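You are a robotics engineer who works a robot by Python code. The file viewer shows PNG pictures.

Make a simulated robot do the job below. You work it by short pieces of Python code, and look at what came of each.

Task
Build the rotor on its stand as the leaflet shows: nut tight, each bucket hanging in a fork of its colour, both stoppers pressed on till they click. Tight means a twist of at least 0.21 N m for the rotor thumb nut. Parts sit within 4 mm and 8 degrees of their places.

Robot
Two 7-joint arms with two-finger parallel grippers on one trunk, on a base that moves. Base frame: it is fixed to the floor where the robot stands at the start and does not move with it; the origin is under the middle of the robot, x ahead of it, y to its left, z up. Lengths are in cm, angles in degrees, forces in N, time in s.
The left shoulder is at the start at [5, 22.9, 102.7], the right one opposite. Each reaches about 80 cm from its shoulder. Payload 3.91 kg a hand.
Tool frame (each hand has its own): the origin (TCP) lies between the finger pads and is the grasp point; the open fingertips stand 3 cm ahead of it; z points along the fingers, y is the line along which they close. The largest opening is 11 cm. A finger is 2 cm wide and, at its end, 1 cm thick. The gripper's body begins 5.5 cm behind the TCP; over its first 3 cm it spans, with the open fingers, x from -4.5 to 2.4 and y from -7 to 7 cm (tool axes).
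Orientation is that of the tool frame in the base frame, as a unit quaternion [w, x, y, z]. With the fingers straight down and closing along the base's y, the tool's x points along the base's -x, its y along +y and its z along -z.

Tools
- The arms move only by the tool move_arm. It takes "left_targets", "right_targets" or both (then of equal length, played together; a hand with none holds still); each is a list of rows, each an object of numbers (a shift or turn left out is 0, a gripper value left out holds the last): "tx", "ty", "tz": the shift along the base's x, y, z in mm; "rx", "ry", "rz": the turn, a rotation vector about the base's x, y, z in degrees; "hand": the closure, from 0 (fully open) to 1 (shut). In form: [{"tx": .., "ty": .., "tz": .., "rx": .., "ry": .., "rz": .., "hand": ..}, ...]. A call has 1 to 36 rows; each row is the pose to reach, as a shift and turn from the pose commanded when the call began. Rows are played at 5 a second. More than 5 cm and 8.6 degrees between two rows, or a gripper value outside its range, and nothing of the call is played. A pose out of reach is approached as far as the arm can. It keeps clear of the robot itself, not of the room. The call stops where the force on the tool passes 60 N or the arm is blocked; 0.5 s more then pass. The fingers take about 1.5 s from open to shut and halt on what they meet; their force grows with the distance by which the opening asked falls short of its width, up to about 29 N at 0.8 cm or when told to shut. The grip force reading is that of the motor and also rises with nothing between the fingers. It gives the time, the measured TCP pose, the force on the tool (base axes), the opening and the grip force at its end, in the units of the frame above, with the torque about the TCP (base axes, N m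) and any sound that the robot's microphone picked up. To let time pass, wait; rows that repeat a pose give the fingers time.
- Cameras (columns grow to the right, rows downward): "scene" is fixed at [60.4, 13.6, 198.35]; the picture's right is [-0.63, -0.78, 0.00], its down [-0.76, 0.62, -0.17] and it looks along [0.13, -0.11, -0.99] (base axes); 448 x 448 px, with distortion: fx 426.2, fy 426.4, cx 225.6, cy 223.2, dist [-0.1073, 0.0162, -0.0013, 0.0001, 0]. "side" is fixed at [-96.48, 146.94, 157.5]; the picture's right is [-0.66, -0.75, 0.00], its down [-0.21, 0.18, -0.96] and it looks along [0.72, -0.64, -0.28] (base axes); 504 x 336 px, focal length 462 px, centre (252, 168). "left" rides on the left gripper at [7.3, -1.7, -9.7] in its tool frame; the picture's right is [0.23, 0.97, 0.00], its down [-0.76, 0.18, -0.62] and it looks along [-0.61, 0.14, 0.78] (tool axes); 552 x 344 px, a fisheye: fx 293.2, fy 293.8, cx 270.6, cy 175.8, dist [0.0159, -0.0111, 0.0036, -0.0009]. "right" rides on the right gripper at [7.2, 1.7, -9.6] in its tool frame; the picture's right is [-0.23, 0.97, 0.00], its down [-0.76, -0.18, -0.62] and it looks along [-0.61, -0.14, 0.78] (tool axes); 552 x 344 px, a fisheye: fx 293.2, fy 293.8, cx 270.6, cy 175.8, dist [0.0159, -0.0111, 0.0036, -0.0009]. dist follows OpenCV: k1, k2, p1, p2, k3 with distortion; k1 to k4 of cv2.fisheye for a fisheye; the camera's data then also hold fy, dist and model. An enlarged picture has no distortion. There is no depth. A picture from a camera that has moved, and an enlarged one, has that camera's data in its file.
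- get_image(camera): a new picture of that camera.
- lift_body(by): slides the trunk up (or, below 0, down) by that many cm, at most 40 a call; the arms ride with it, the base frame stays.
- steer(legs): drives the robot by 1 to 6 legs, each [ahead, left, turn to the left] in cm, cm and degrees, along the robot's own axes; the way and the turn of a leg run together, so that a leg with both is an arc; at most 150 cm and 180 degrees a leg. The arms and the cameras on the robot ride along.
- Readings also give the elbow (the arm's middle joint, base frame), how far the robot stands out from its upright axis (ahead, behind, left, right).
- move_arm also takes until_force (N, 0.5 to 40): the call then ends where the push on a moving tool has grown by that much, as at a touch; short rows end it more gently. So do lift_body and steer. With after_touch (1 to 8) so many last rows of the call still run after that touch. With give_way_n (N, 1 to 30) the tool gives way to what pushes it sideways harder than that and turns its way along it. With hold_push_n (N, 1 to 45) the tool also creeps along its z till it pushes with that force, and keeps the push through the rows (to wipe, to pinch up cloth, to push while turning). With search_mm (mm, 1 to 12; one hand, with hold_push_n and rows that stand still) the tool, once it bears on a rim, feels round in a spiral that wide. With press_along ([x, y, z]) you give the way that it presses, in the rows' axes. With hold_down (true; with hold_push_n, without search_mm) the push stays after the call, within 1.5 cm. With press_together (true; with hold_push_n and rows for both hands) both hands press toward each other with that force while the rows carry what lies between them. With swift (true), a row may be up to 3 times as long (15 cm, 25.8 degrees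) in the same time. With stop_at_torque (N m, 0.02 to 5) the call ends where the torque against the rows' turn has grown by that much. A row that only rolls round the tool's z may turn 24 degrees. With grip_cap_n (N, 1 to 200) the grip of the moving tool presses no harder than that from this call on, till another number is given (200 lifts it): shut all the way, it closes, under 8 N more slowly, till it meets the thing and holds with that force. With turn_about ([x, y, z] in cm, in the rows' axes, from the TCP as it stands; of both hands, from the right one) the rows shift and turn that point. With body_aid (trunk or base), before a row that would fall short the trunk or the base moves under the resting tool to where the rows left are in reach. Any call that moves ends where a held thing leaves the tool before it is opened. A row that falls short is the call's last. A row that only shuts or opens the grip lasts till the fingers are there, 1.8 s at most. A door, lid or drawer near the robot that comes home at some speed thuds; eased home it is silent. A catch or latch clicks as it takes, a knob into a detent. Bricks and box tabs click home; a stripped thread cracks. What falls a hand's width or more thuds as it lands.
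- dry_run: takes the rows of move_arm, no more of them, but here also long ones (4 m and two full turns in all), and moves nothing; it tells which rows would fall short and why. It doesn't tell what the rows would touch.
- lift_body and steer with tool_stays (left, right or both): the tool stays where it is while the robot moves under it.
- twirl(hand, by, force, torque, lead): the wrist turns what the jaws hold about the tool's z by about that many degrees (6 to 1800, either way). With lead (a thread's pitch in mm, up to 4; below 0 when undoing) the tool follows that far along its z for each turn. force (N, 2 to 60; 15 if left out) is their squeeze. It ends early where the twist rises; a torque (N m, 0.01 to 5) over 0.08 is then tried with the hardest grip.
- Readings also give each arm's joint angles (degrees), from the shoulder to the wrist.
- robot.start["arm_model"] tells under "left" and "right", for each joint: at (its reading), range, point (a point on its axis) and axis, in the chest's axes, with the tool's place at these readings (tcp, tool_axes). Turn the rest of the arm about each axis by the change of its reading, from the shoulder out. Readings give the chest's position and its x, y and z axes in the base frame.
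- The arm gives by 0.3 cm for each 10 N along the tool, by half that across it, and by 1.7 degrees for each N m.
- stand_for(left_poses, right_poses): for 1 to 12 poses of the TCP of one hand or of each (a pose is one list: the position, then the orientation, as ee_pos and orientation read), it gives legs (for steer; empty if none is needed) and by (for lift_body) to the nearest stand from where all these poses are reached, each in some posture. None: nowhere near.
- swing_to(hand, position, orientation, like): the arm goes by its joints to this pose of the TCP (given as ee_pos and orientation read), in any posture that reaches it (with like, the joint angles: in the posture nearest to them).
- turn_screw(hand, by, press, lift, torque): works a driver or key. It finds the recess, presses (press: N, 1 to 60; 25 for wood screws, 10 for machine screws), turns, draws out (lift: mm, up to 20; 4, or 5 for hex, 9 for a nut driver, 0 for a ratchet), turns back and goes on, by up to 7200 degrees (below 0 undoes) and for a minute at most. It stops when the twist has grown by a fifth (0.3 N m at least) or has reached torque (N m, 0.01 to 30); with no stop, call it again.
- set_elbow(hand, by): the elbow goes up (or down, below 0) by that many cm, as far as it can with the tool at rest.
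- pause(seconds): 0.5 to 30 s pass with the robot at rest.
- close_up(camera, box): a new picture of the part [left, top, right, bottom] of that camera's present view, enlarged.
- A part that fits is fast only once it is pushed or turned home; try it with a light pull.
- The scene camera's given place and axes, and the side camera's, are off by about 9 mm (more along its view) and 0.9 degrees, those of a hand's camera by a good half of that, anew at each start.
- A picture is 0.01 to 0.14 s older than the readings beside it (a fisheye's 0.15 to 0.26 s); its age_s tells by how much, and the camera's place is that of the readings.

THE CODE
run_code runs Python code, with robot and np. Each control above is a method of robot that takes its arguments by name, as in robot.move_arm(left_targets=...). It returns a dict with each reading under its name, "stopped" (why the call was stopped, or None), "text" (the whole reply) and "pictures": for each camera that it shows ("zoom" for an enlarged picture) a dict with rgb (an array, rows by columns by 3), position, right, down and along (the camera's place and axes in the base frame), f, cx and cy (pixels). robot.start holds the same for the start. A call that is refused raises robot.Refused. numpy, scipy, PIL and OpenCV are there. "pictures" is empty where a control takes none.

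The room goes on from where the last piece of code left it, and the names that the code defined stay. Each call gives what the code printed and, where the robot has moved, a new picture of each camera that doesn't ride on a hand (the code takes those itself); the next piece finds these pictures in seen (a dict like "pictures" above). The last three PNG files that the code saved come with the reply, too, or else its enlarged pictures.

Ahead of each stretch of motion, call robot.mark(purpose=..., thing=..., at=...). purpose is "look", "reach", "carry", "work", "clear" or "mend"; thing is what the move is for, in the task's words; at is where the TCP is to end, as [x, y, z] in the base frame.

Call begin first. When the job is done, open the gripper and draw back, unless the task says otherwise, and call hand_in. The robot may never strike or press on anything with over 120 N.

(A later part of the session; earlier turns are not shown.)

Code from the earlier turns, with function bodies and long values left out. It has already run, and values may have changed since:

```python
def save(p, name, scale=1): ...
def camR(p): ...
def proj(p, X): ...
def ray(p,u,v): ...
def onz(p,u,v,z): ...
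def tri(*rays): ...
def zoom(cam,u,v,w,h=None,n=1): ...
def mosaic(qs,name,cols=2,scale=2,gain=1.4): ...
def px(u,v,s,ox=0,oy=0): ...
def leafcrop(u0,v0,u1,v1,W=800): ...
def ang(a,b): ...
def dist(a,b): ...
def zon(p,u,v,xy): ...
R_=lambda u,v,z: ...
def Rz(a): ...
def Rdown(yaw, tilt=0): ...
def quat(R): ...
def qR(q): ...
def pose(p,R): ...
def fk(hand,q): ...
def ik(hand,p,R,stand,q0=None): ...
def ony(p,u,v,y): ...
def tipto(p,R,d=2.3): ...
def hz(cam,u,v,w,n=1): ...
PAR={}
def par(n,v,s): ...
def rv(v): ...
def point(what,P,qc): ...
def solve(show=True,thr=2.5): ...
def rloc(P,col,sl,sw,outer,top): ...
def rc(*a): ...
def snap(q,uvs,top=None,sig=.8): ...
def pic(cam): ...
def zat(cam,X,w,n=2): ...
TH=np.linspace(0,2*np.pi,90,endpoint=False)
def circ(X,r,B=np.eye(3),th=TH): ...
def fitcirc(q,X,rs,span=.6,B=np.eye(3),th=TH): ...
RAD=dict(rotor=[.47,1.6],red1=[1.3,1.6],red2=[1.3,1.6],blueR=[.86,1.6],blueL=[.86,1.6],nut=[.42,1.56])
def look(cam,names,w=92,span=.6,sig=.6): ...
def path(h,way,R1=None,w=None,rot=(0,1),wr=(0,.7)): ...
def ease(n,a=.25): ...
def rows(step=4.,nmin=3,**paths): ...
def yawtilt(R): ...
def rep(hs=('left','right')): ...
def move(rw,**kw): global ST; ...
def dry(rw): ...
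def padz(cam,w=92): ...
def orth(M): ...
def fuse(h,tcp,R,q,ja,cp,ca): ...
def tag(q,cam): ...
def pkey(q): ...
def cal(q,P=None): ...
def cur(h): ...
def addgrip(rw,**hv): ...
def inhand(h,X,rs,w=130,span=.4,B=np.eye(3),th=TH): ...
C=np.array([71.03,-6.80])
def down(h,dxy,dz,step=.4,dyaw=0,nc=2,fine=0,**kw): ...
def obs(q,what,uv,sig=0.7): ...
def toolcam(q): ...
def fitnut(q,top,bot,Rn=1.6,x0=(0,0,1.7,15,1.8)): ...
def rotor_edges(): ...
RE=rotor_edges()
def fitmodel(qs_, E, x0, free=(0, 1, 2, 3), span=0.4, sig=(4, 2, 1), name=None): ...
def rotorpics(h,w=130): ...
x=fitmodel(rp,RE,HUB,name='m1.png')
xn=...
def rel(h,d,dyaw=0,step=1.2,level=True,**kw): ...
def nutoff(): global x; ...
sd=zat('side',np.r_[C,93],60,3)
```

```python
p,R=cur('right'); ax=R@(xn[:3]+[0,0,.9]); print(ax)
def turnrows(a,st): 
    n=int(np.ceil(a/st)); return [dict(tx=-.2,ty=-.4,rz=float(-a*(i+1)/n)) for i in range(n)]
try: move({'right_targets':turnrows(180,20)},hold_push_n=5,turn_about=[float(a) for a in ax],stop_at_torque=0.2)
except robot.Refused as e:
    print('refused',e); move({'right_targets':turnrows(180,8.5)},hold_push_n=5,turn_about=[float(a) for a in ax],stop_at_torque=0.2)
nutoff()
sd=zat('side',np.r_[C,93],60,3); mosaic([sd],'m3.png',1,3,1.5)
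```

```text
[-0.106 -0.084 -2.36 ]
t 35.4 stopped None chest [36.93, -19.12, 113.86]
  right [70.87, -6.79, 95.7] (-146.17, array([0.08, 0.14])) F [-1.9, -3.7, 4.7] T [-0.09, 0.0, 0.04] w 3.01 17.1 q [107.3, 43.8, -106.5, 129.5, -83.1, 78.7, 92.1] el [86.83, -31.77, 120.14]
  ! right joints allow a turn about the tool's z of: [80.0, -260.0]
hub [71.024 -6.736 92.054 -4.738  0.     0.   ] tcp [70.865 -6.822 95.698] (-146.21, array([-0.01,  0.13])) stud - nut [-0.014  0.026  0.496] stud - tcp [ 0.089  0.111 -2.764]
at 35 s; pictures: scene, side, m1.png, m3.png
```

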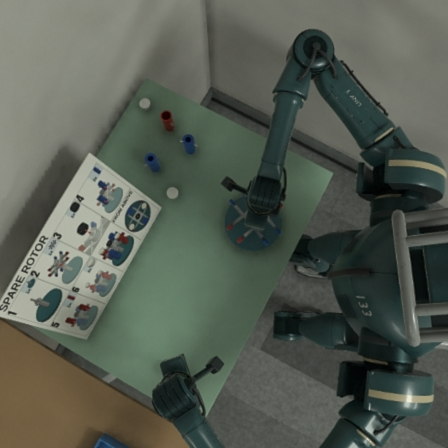

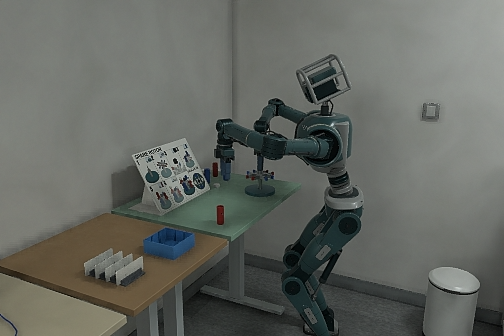

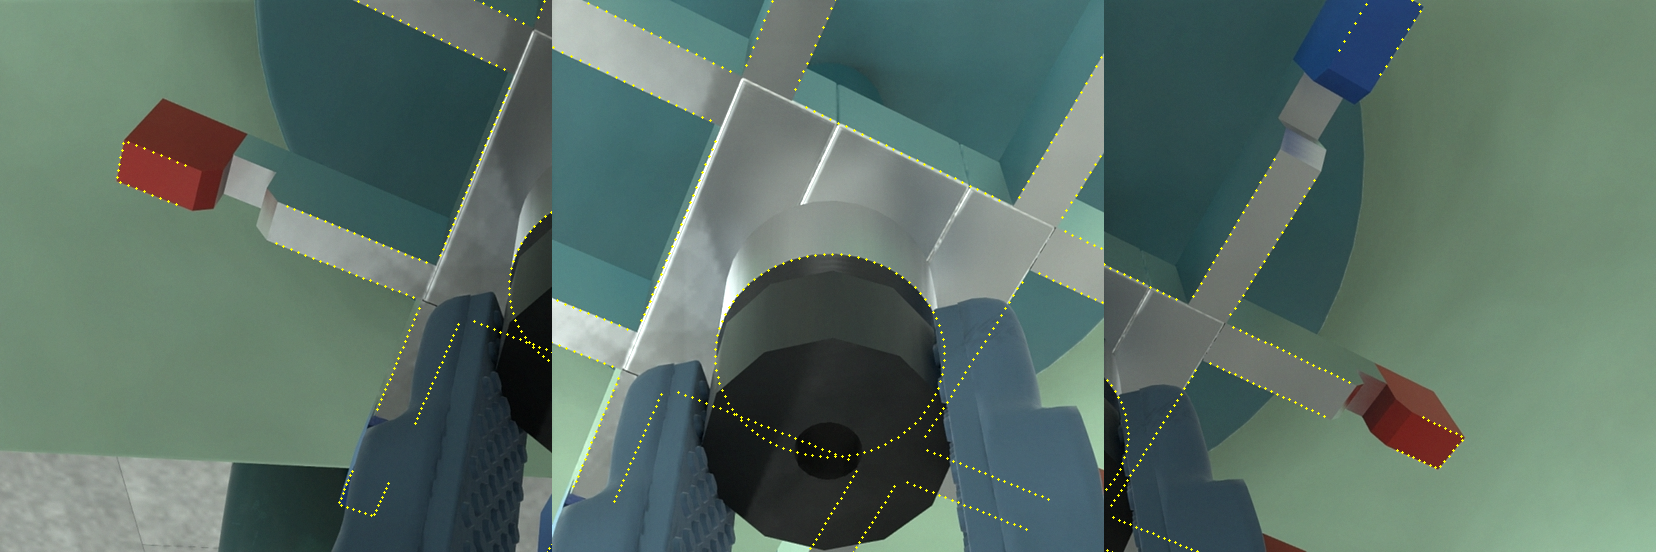

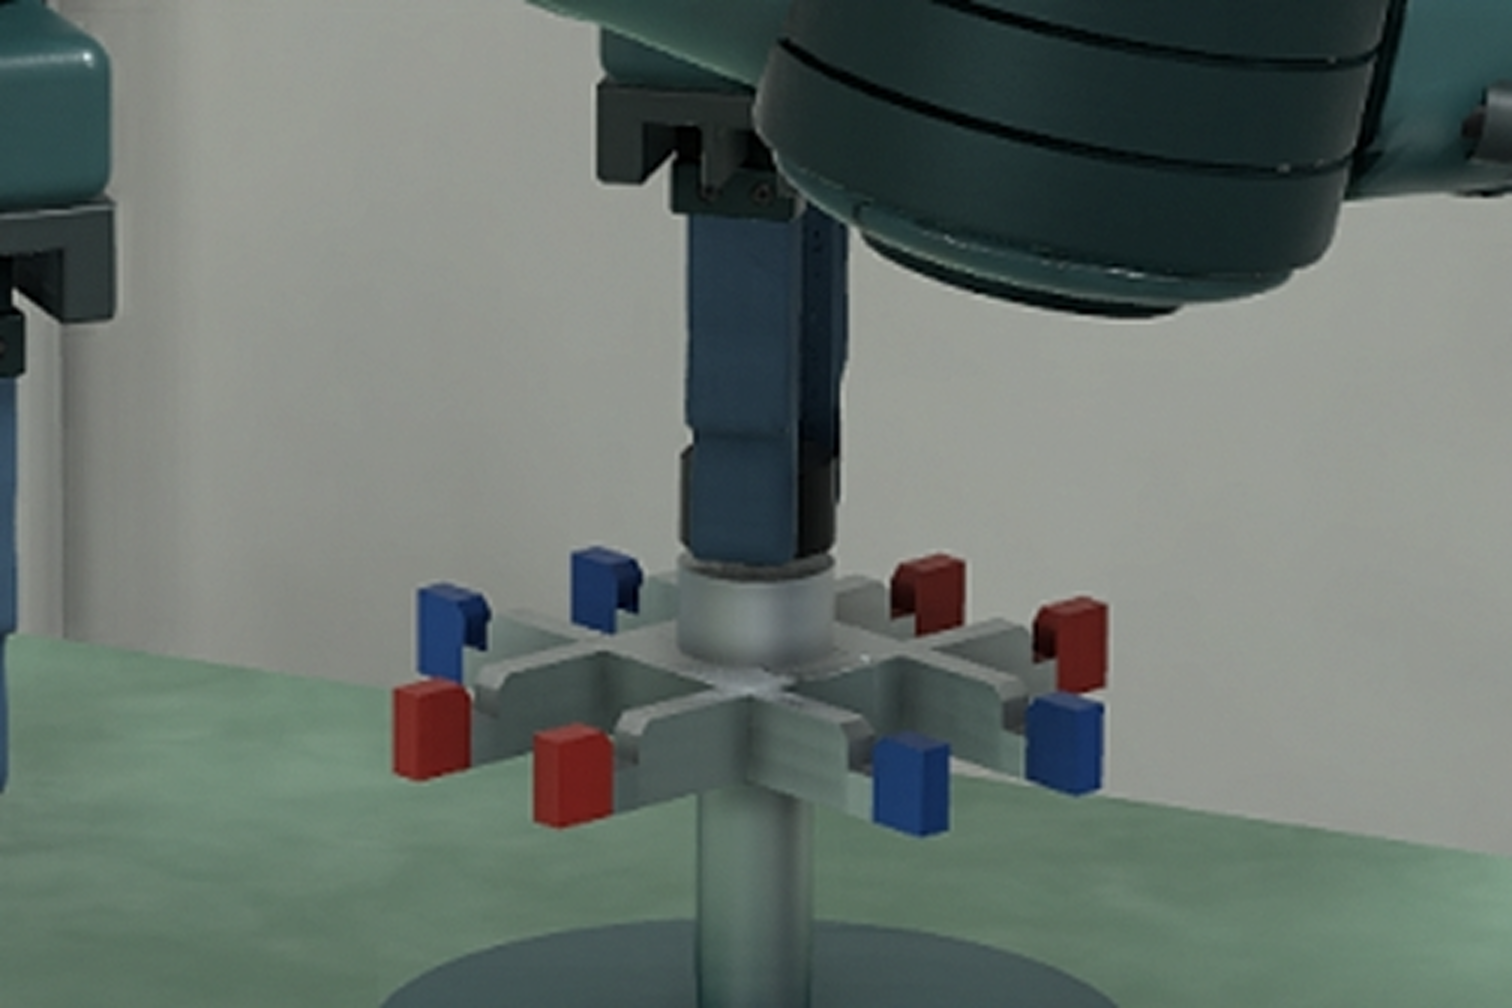

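```python
rs=[dict(hand=1-4.1/11)]+[dict(tx=.7,ty=.55,tz=2.5,rz=float(210*s)) for s in ease(12,.2)]
move({'right_targets':rs})
nutoff()
sd=zat('side',np.r_[C,93],60,3); mosaic([sd],'m3.png',1,3,1.5)
```

```text
t 39.0 stopped None chest [36.97, -19.09, 113.85]
  right [71.09, -6.65, 95.83] (63.34, array([-0.13, -0.22])) F [0.2, -0.1, -0.7] T [0.04, -0.03, -0.01] w 4.12 0.0 q [101.2, 45.0, -99.7, 129.0, -84.7, 83.7, -117.7] el [86.98, -32.17, 117.97]
  ! right joints allow a turn about the tool's z of: [290.0, -50.0]
hub [71.061 -6.662 92.123  2.229  0.     0.   ] tcp [71.06  -6.7   95.847] (63.38, array([-0.1 , -0.18])) stud - nut [-0.011  0.192  0.416] stud - tcp [-0.069  0.063 -2.844]
at 39 s; pictures: scene, side, m1.png, m3.png
```

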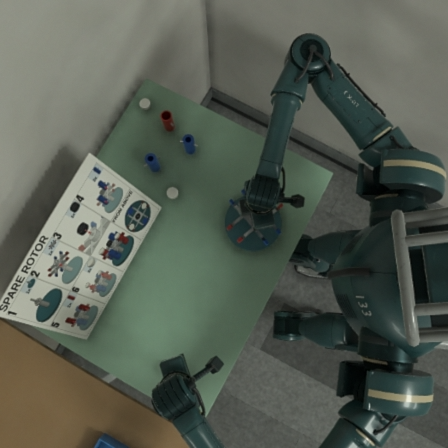

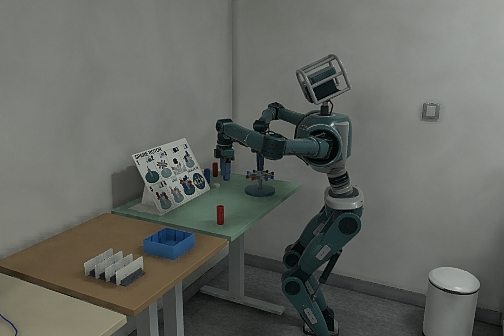

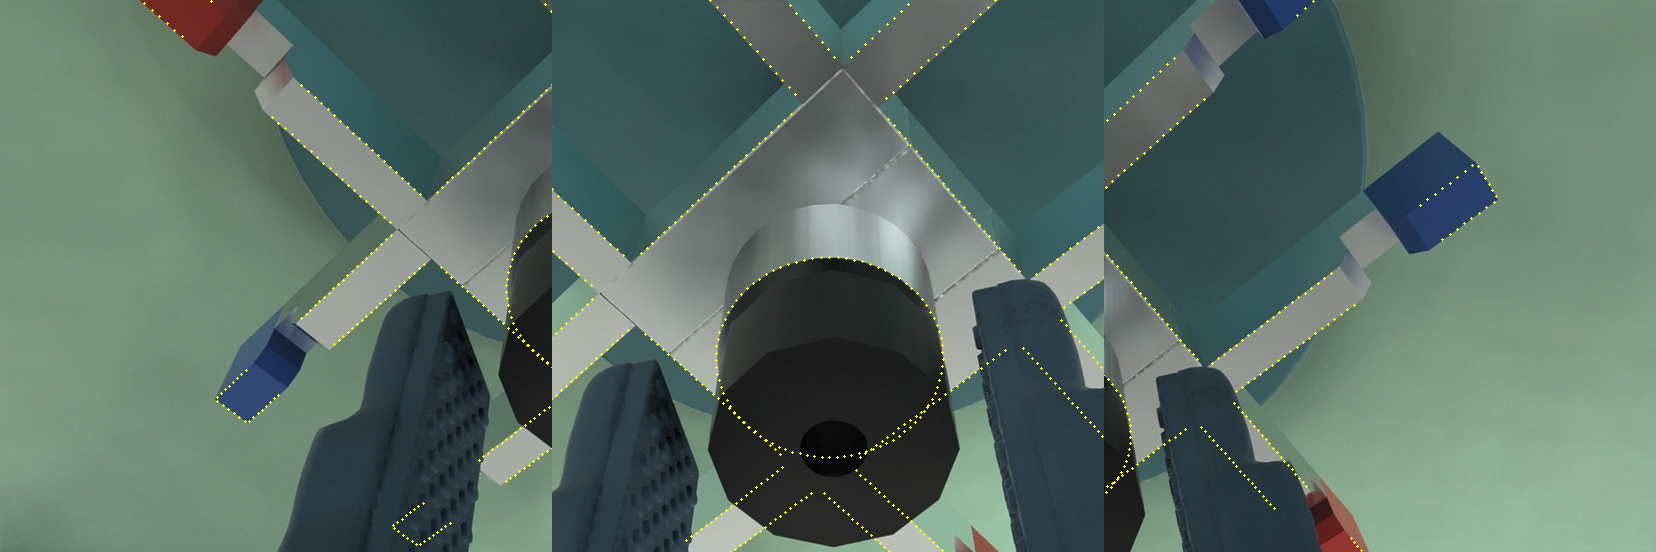

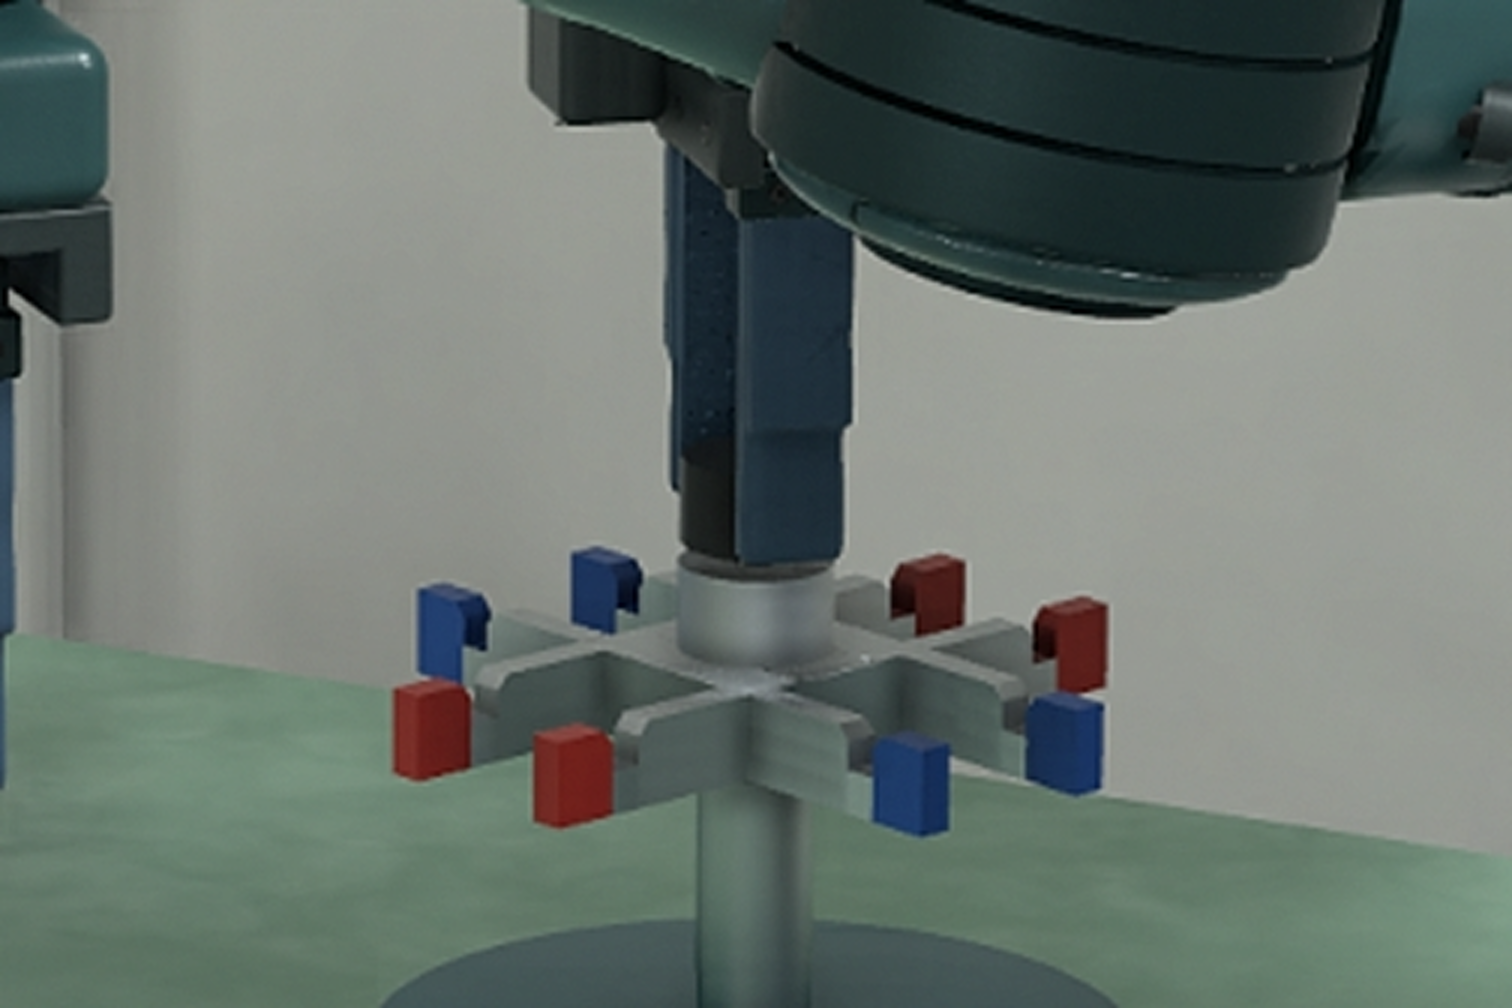

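```python
ST=robot.twirl(hand='right',by=840,force=15,torque=0.3,lead=1.25); rep(['right'])
nutoff()
sd=zat('side',np.r_[C,93],60,3); mosaic([sd],'m3.png',1,3,1.5)
```

```text
t 71.0 stopped None chest [36.97, -19.08, 113.85]
  right [70.92, -6.64, 95.36] (-56.62, array([-0.14, -1.23])) F [0.0, 0.2, 0.4] T [-0.03, -0.01, 0.01] w 4.77 0.1 q [76.4, 43.1, -73.9, 128.4, -92.9, 102.2, 3.0] el [86.37, -31.28, 108.51]
  ! left_mean force: [-0.09, 0.0, -0.62]
  ! right_mean force: [-0.36, -0.08, -0.07]
  ! fingers rolled: 840.0
  ! strokes: 6
hub [70.981 -6.721 92.012  0.601  0.     0.   ] tcp [70.942 -6.648 95.408] (-56.62, array([-0.09, -1.2 ])) stud - nut [ 0.052 -0.085  0.746] stud - tcp [-0.031 -0.049 -2.516]
at 71 s; pictures: scene, side, m1.png, m3.png
```

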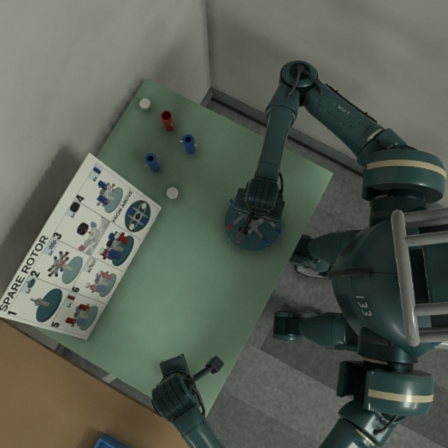

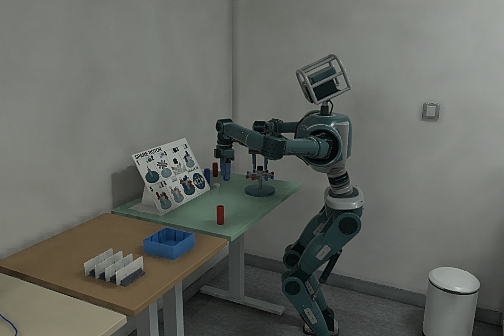

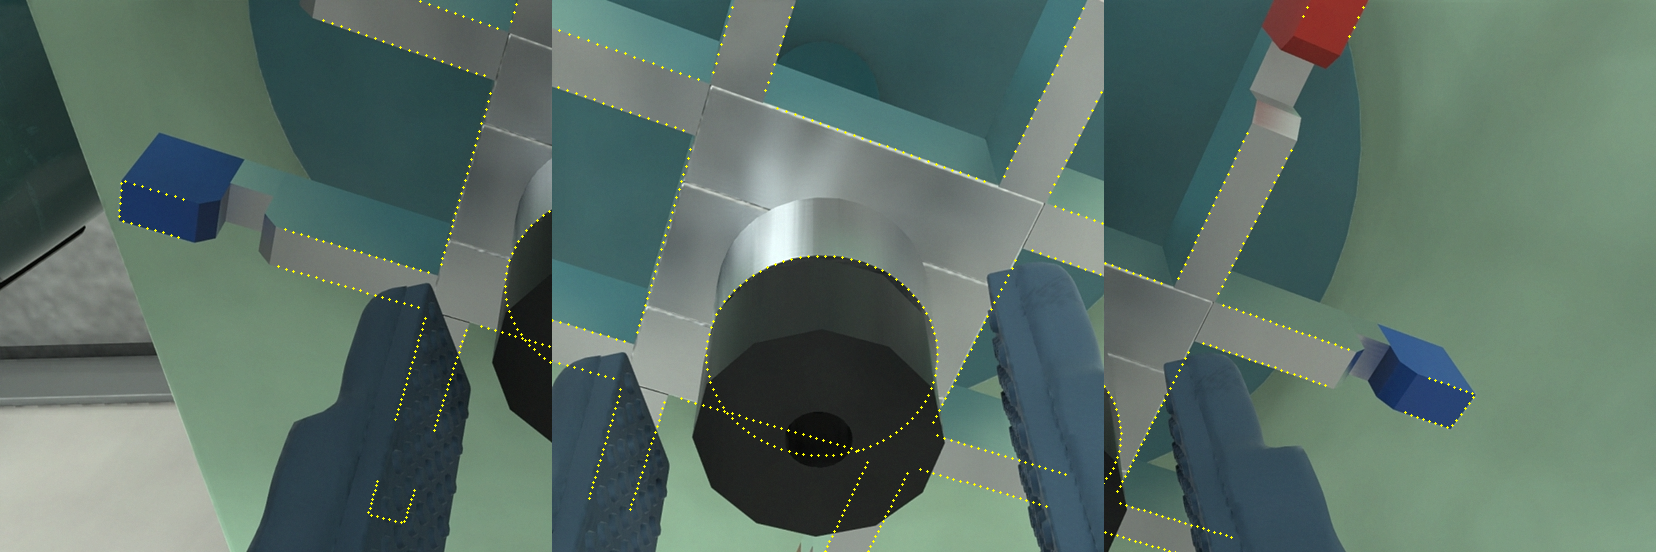

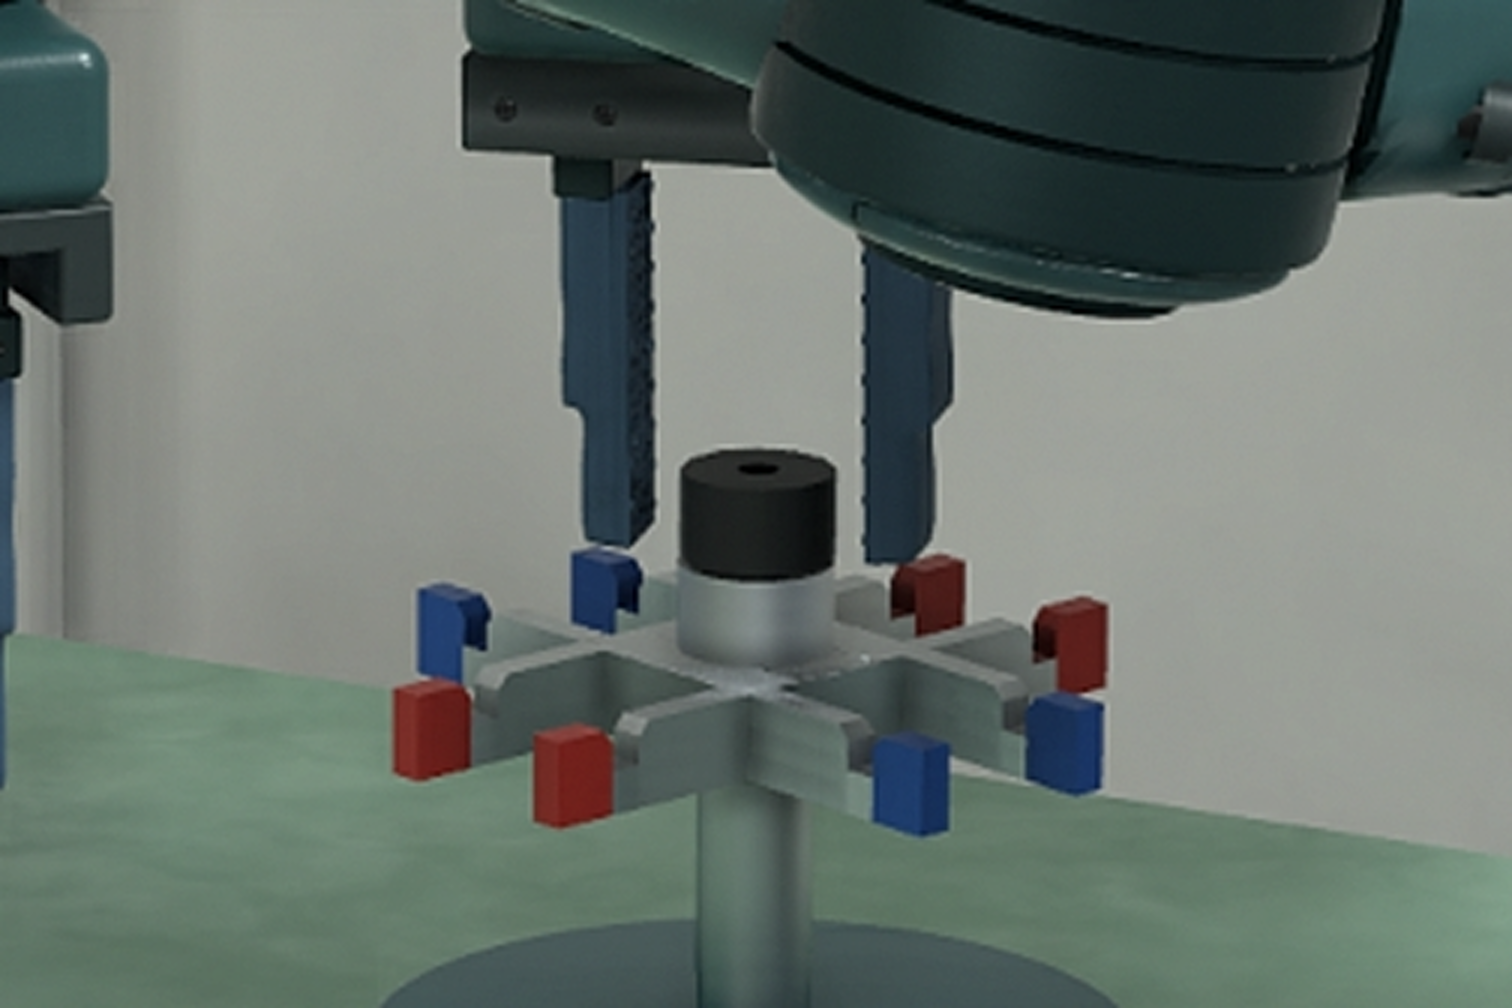

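```python
p,R=cur('right')
move(rows(right=path('right',[p+[.02,-.08,.05]],Rdown(33.4))))
ST=robot.twirl(hand='right',by=600,force=15,torque=0.3,lead=1.25); rep(['right'])
nutoff()
sd=zat('side',np.r_[C,93],60,3); mosaic([sd],'m3.png',1,3,1.5)
```

```text
t 74.2 stopped None chest [36.92, -19.08, 113.65]
  right [70.97, -6.77, 95.59] (33.1, array([ 0.07, -0.22])) F [0.4, 0.2, 0.9] T [-0.02, 0.0, -0.05] w 4.77 0.1 q [79.8, 44.4, -77.4, 129.1, -92.2, 99.0, -86.8] el [86.94, -31.59, 110.09]
  ! right joints allow a turn about the tool's z of: [260.0, -80.0]
t 97.7 stopped the twist at the wrist rose to the torque asked for chest [36.92, -19.07, 113.65]
  right [70.86, -6.72, 95.38] (-38.64, array([ 0.22, -0.08])) F [0.3, 0.4, -0.1] T [-0.03, -0.02, -0.02] w 4.73 0.1 q [72.4, 42.7, -69.9, 129.2, -95.2, 104.4, -15.1] el [86.37, -31.29, 107.03]
  ! left_mean force: [-0.07, -0.18, -0.77]
  ! right_mean force: [-0.56, -0.36, -0.42]
  ! fingers rolled: 428.0
  ! strokes: 5
hub [70.952 -6.742 91.978  0.68   0.     0.   ] tcp [70.887 -6.713 95.219] (-38.68, array([ 0.23, -0.11])) stud - nut [ 0.088 -0.074  0.9  ] stud - tcp [-0.005 -0.004 -2.361]
at 98 s; pictures: scene, side, m1.png, m3.png
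```

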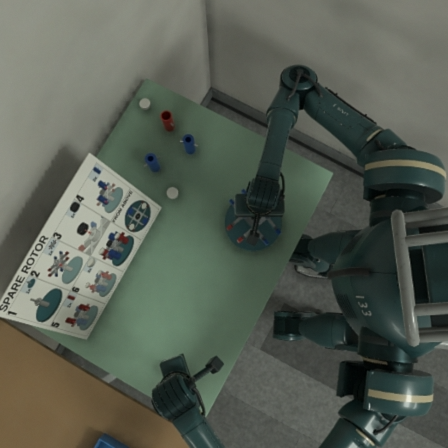

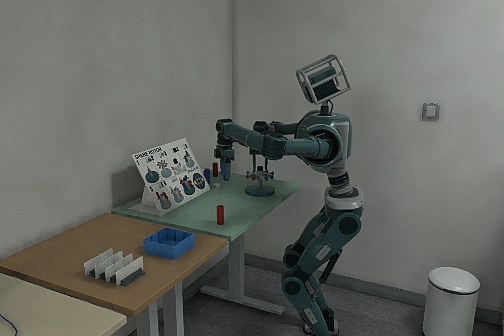

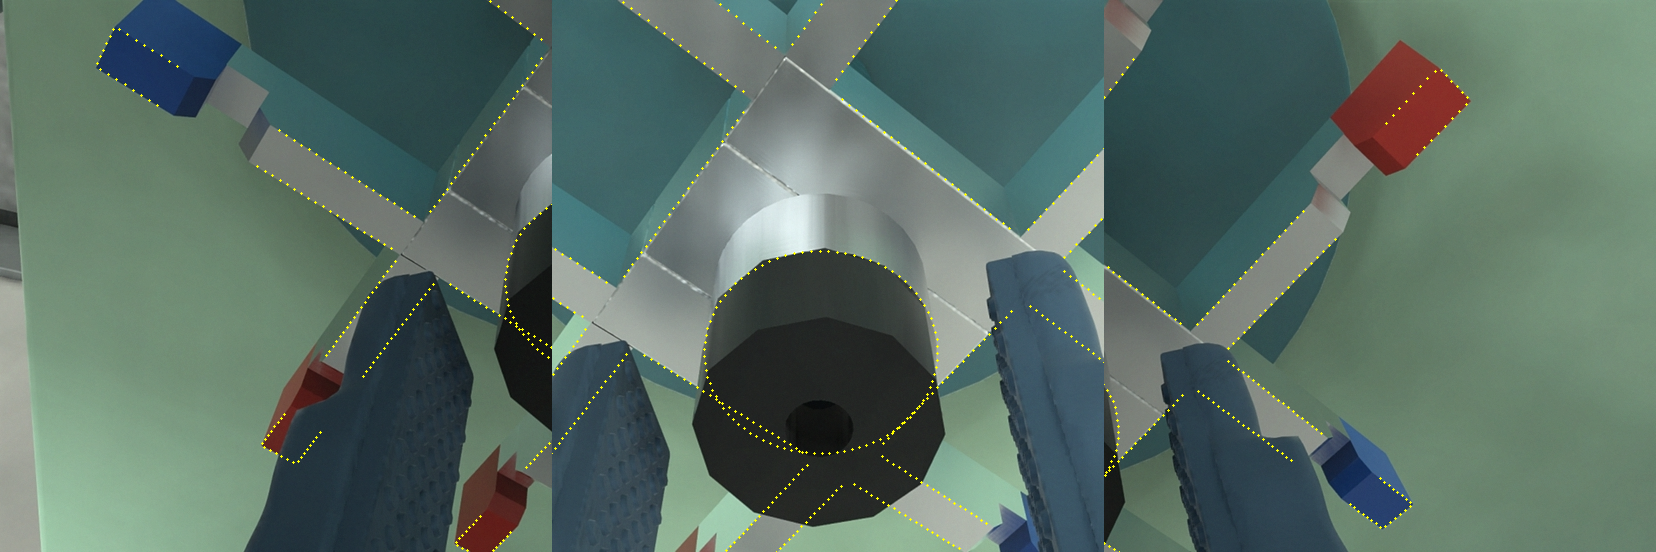

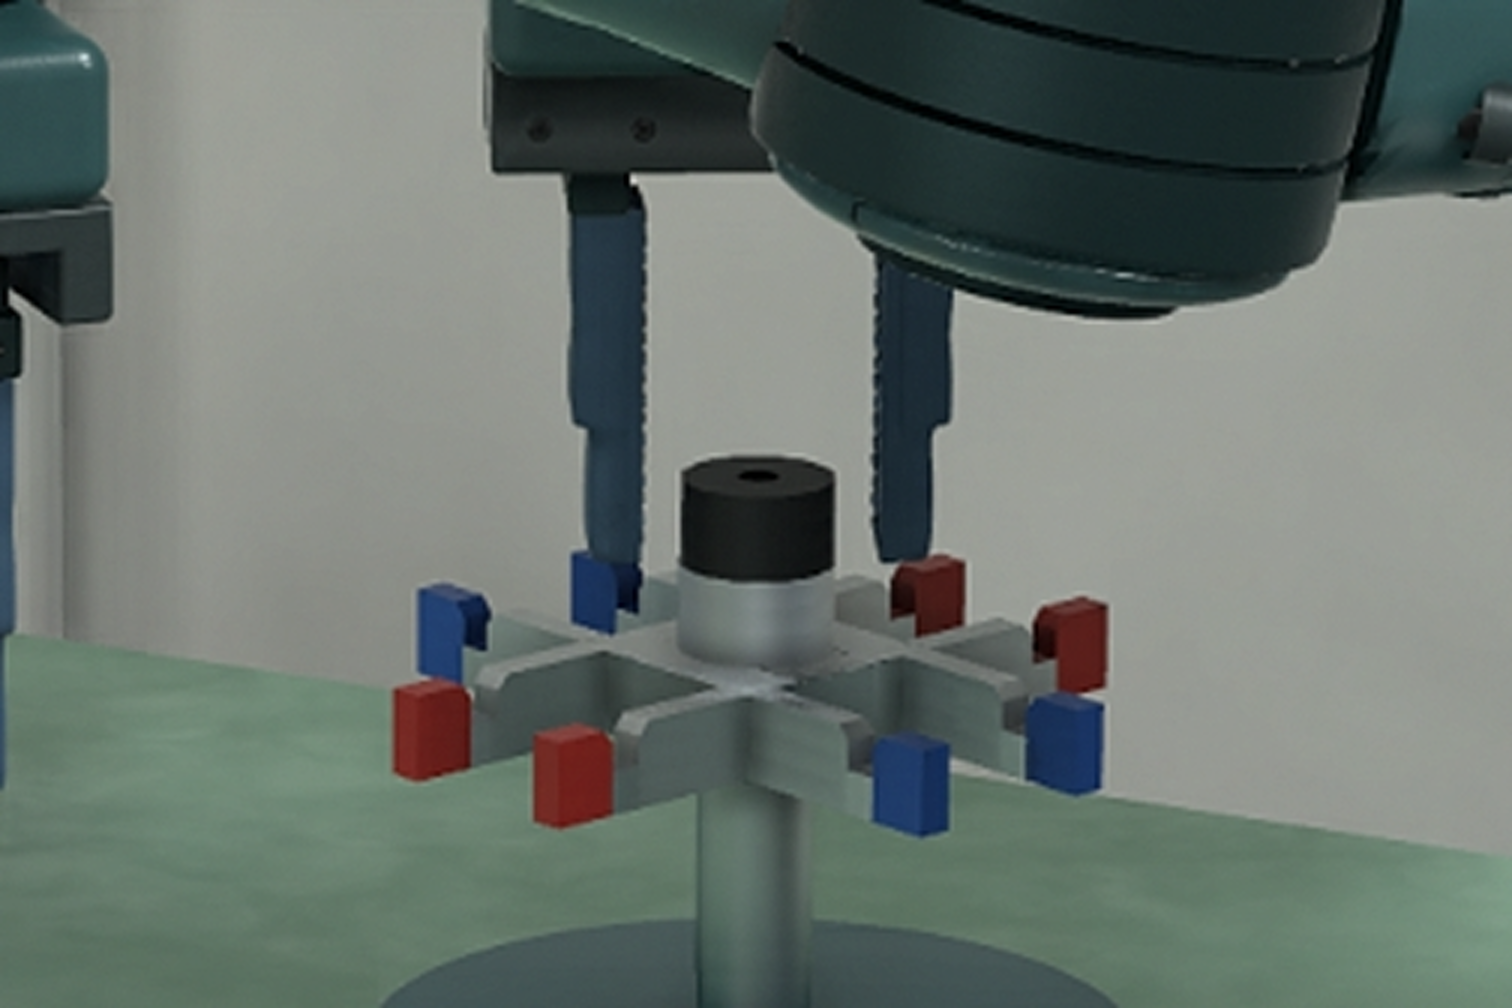

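```python
def ease(n,a=.22,b=.38):
    t=(np.arange(2000)+.5)/2000; v=np.minimum(1,t/a)*np.where(t>1-b,np.sin(np.pi/2*(1-t)/b)**2,1)
    s=np.r_[0,np.cumsum(v)]; return np.interp(np.arange(1,n+1)/n,np.linspace(0,1,2001),s/s[-1])
def rows(step=4.,nmin=4,**paths):
    n=max([nmin]+[int(np.ceil(max(L/step,A/8.3)/.70)) for f,L,A in paths.values()])
    assert n<=36,n
    return {h+'_targets':[f(s) for s in ease(n)] for h,(f,L,A) in paths.items()}
HUB_R=np.array([70.97,-6.73,92.0,0.62])
robot.mark(purpose='reach',thing='blue bucket',at=[99.5,-6.8,89.0])
p,R=cur('right'); B_=PAR['blueR']
rw=rows(right=path('right',[p+[0,0,5],[85,-6.8,100],np.r_[B_[:2],98],np.r_[B_[:2],93.3]],Rdown(-53.8),5.0,rot=(.15,.9)))
if 'every row' in dry(rw):
    move(rw)
    r6=pic('right'); loc,v,qb=inhand('right',B_,RAD['blueR'],130,.6)
    mosaic([r6],'m1.png',1,2,1.4); mosaic([qb],'m2.png',1,2,1.5)
```

```text
every row is in reach
t 100.6 stopped None chest [36.88, -19.15, 113.75]
  right [99.66, -6.64, 93.37] (-54.0, array([-0.21, -0.15])) F [0.3, -0.5, 0.1] T [0.02, 0.03, -0.04] w 4.99 0.1 q [80.4, 48.2, -76.9, 75.2, -97.6, 94.2, -57.3] el [86.97, -33.73, 110.56]
  ! right joints allow a turn about the tool's z of: [230.0, -110.0]
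right centre [99.452 -6.91  87.639] fit [-0.082 -0.135  1.006] in tool [-0.067 -0.3    5.71 ] tcp [99.668 -6.663 93.348]
at 101 s; pictures: scene, side, m1.png, m2.png
```

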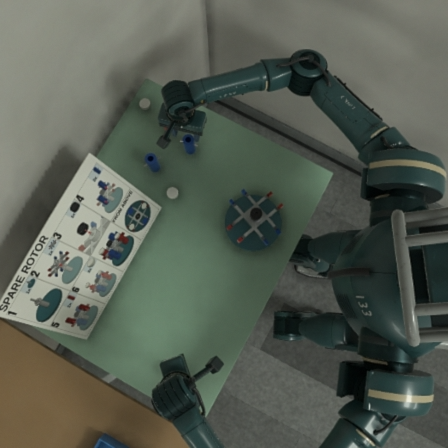

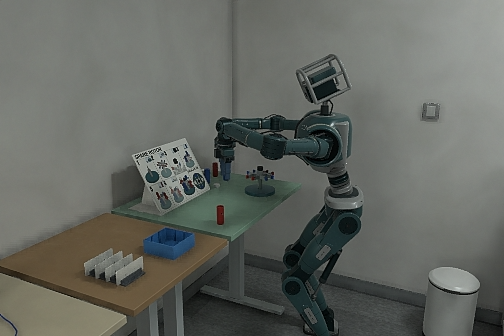

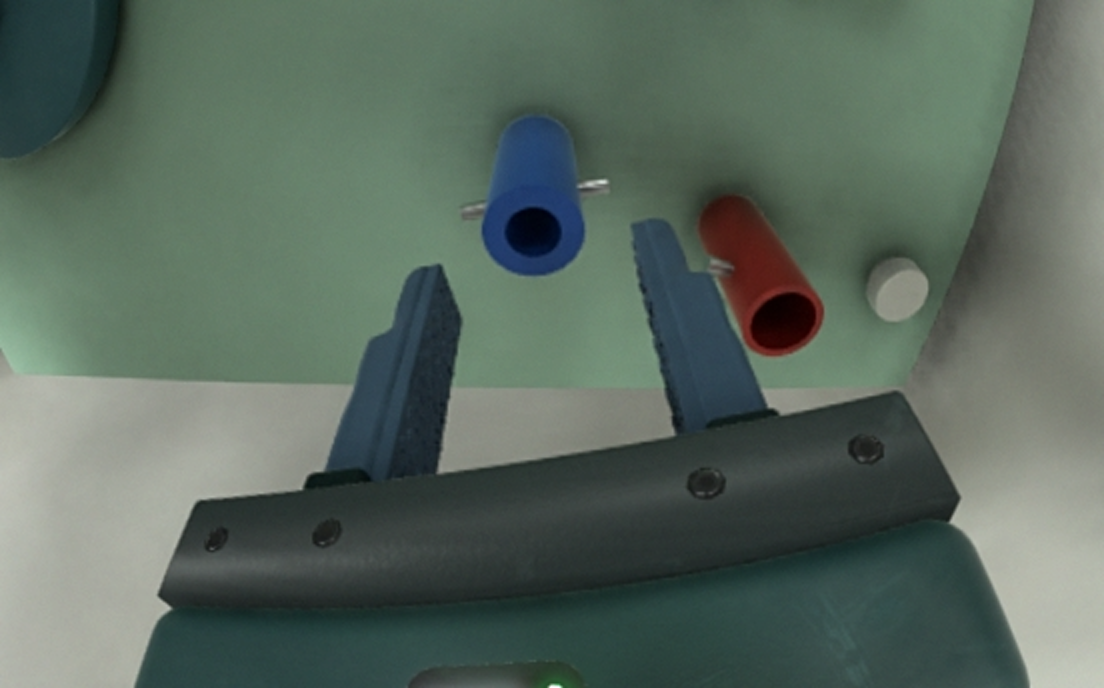

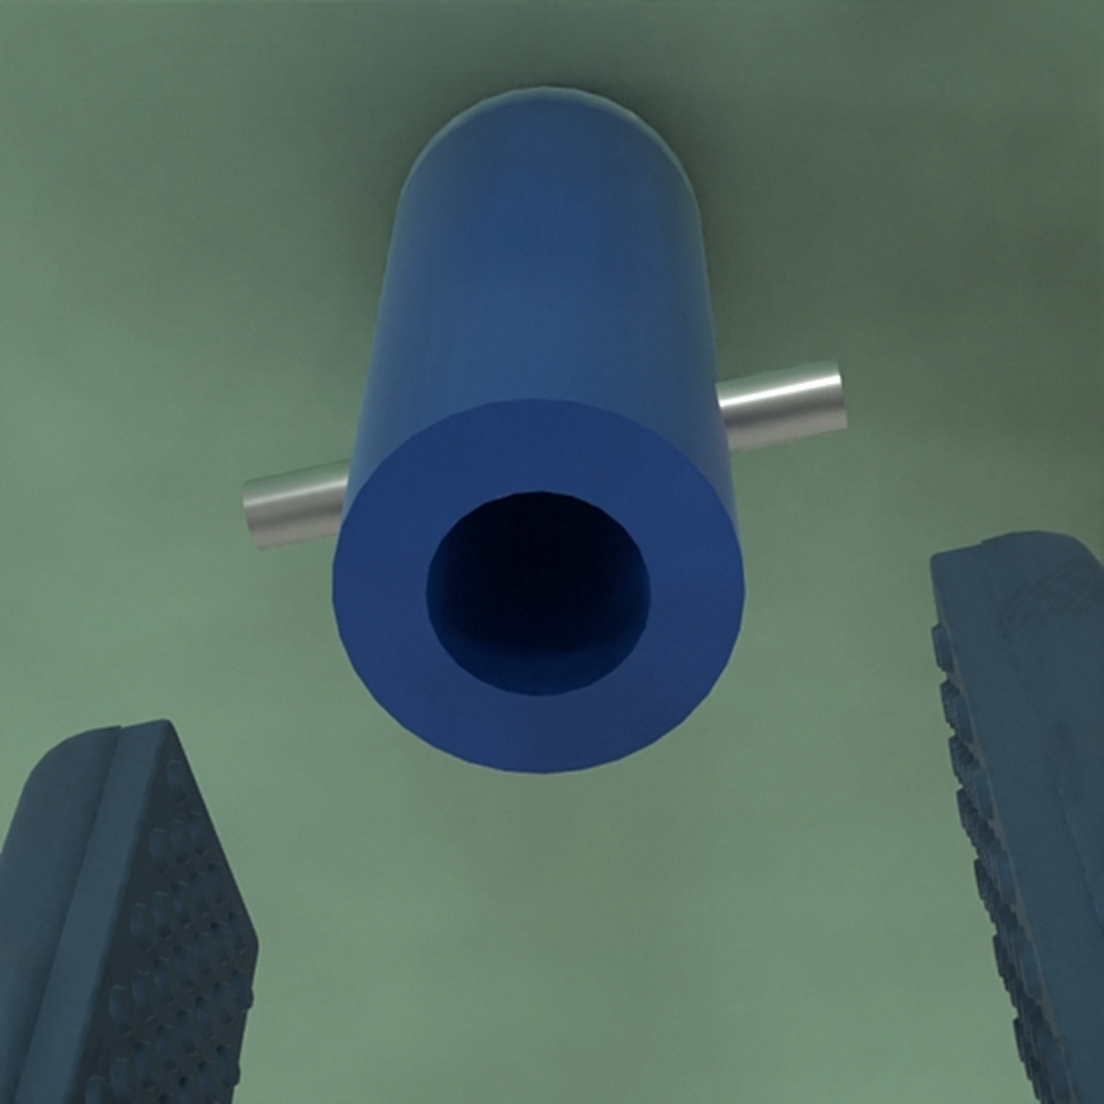

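```python
def bucket_edges(cam_local,ri,PZ=2.62):
    S=[]; r=1.6
    for rr in (r,ri):
        for t in TH: S.append([[rr*np.cos(t),rr*np.sin(t),0],[-np.sin(t),np.cos(t),0]])
    c=np.array(cam_local); d=np.hypot(c[0],c[1]); a0=np.arctan2(c[1],c[0]); da=np.arccos(r/d)
    for s_ in (1,-1):
        for zz in np.arange(.3,7.2,.15): S.append([[r*np.cos(a0+s_*da),r*np.sin(a0+s_*da),-zz],[0,0,1]])
    n=np.cross([0,1,0],c+[0,0,PZ]); n/=np.linalg.norm(n)
    for s_ in (1,-1):
        for e in (1,-1):
            for y in np.arange(1.7,2.5,.04): S.append([np.array([0,s_*y,-PZ])+e*.295*n,[0,1,0]])
    return np.array(S)
def fitbucket(h,X,yaw,ri,free=(0,1,2,3),name='m1.png',w=150):
    # pins lie along yaw+90
    q=zat(h,np.array(X)-[0,0,2],w); qc=cal(q)
    E=bucket_edges(Rz(-yaw)@(qc['position']-X),ri)
    xb=fitmodel([q],E,np.r_[X,yaw],free=free,name=name)
    loc=qc['R'].T@(xb[:3]-qc['tcp']); print('bucket',xb,'in tool',loc,'yaw in tool',round(xb[3]-yawtilt(qc['R'])[0],2),'tcp',qc['tcp'],yawtilt(qc['R']))
    return xb,loc,qc['R'].T@rv([xb[4],xb[5],0])@Rz(xb[3])
q_red2=zat('right',PAR['red2']-[0,0,2],110); q_stop2=zat('right',[118.9,-5,81.5],92)
xb,_,_=fitbucket('right',[99.45,-6.91,87.7],-53.8,.86,name='m2.png')
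def grasp(h,top,yaw,depth,cap=18):
    t=np.array(top[:3])+[0,0,3-depth]; p,R=cur(h)
    rw=rows(step=1.4,**{h:path(h,[np.r_[t[:2],(p[2]*2+t[2])/3],t],Rdown(yaw),rot=(0,.7))})
    move(addgrip(rw,**{h:1}),grip_cap_n=cap)
grasp('right',xb,xb[3],1.6)
xb,bloc,bR=fitbucket('right',xb[:3],xb[3],.86,free=range(6))
```

```text
bucket [ 99.445  -6.892  87.682 -54.114   0.      0.   ] in tool [-0.049 -0.295  5.667] yaw in tool -0.14 tcp [99.668 -6.663 93.348] (-53.97, array([-0.14, -0.17]))
t 103.3 stopped None chest [36.87, -19.15, 113.75]
  right [99.26, -6.89, 89.05] (-54.0, array([0.16, 0.31])) F [0.4, -0.6, -0.7] T [0.0, 0.09, 0.0] w 3.14 16.0 q [75.9, 48.8, -77.9, 76.2, -99.4, 88.8, -56.8] el [86.6, -34.06, 108.81]
  ! right joints allow a turn about the tool's z of: [230.0, -110.0]
bucket [ 99.307  -6.903  87.777 -60.958  -0.334  -0.267] in tool [-0.035 -0.023  1.263] yaw in tool -6.93 tcp [99.301 -6.866 89.04 ] (-54.03, array([0.2 , 0.25]))
at 103 s; pictures: scene, side, m2.png, m1.png
```

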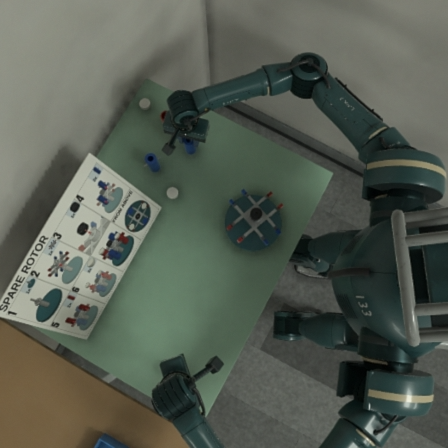

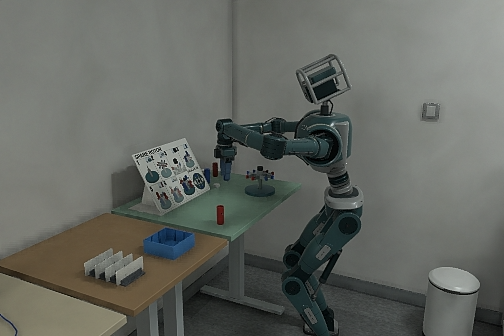

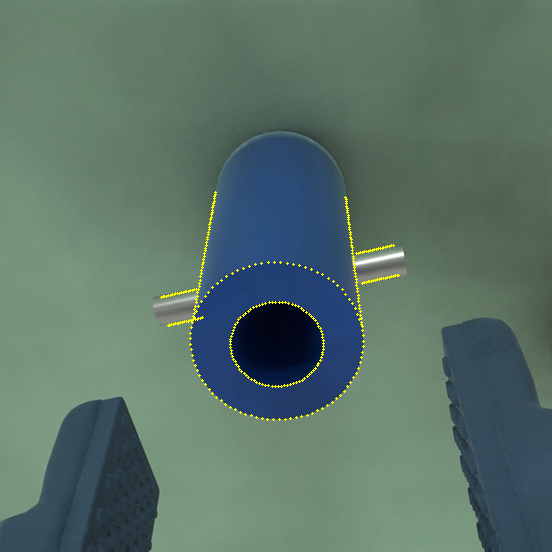

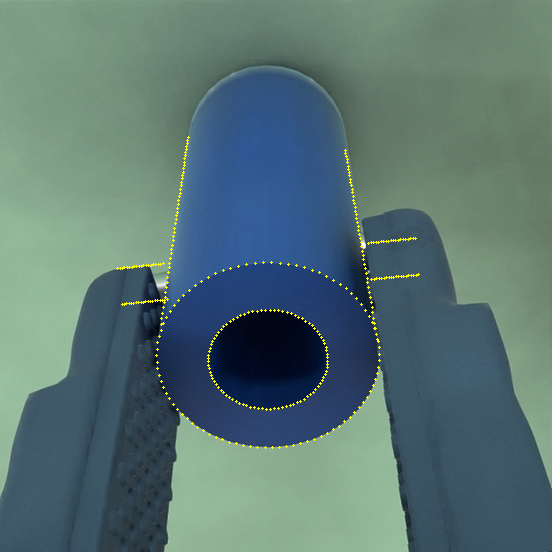

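```python
NR=5.88
def seat(hub,a): return np.array(hub[:3])+Rz(hub[3]+a)@[NR,0,0]+[0,0,-1.86+2.02]
robot.mark(purpose='carry',thing='blue bucket',at=[76.85,-6.7,93.4])
p,R=cur('right'); s_=seat(HUB_R,0)
rw=rows(right=path('right',[p+[0,0,9],[93,-6.8,102.5],np.r_[s_[:2]+[1.5,0],103],np.r_[s_[:2],100.6]],Rdown(0.6),rot=(.15,.9)))
def overfork(h,a,ri,hub0):
    global xh,xb,bloc
    p,R=cur(h); c=np.array(hub0[:3])-[0,0,1.8]; u=Rz(hub0[3]+a)
    qs_=[zat(h,c+u@d,130,1) for d in ([5.5,2.5,0],[5.5,-2.5,0],[1,0,0])]
    xh=fitmodel(qs_,RE,hub0,name='m1.png'); print('hub',xh)
    xb,bloc,_=fitbucket(h,p+R@bloc,yawtilt(R)[0],ri,free=(0,1,2,4,5),name='m2.png')
    ax=rv([xb[4],xb[5],0])@[0,0,1]
    print('seat - top',seat(xh,a)-xb[:3],'seat - bottom',seat(xh,a)-(xb[:3]-7.5*ax))
    sd=zat('side',np.r_[C,93],60,2); mosaic([sd],'m3.png',1,3,1.5)
if 'every row' in dry(rw):
    move(rw); overfork('right',0,.86,HUB_R)
```

```text
every row is in reach
t 106.1 stopped None chest [36.93, -19.04, 113.65]
  right [76.95, -6.72, 100.7] (0.69, array([-0.11, -0.46])) F [-0.1, -0.7, -0.9] T [-0.01, 0.01, 0.02] w 3.14 15.8 q [90.1, 49.6, -78.2, 120.4, -83.6, 100.6, -66.5] el [87.19, -34.47, 114.12]
  ! right joints allow a turn about the tool's z of: [240.0, -100.0]
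hub [70.845 -6.61  91.8    0.51   0.     0.   ]
bucket [76.725 -6.664 99.769  0.65  -0.898  3.747] in tool [0.238 0.04  0.851] yaw in tool 0.0 tcp [ 76.964  -6.694 100.62 ] (0.65, array([-0.02, -0.5 ]))
seat - top [ 0.     0.106 -7.809] seat - bottom [ 0.49   0.223 -0.326]
at 106 s; pictures: scene, side, m1.png, m2.png, m3.png
```

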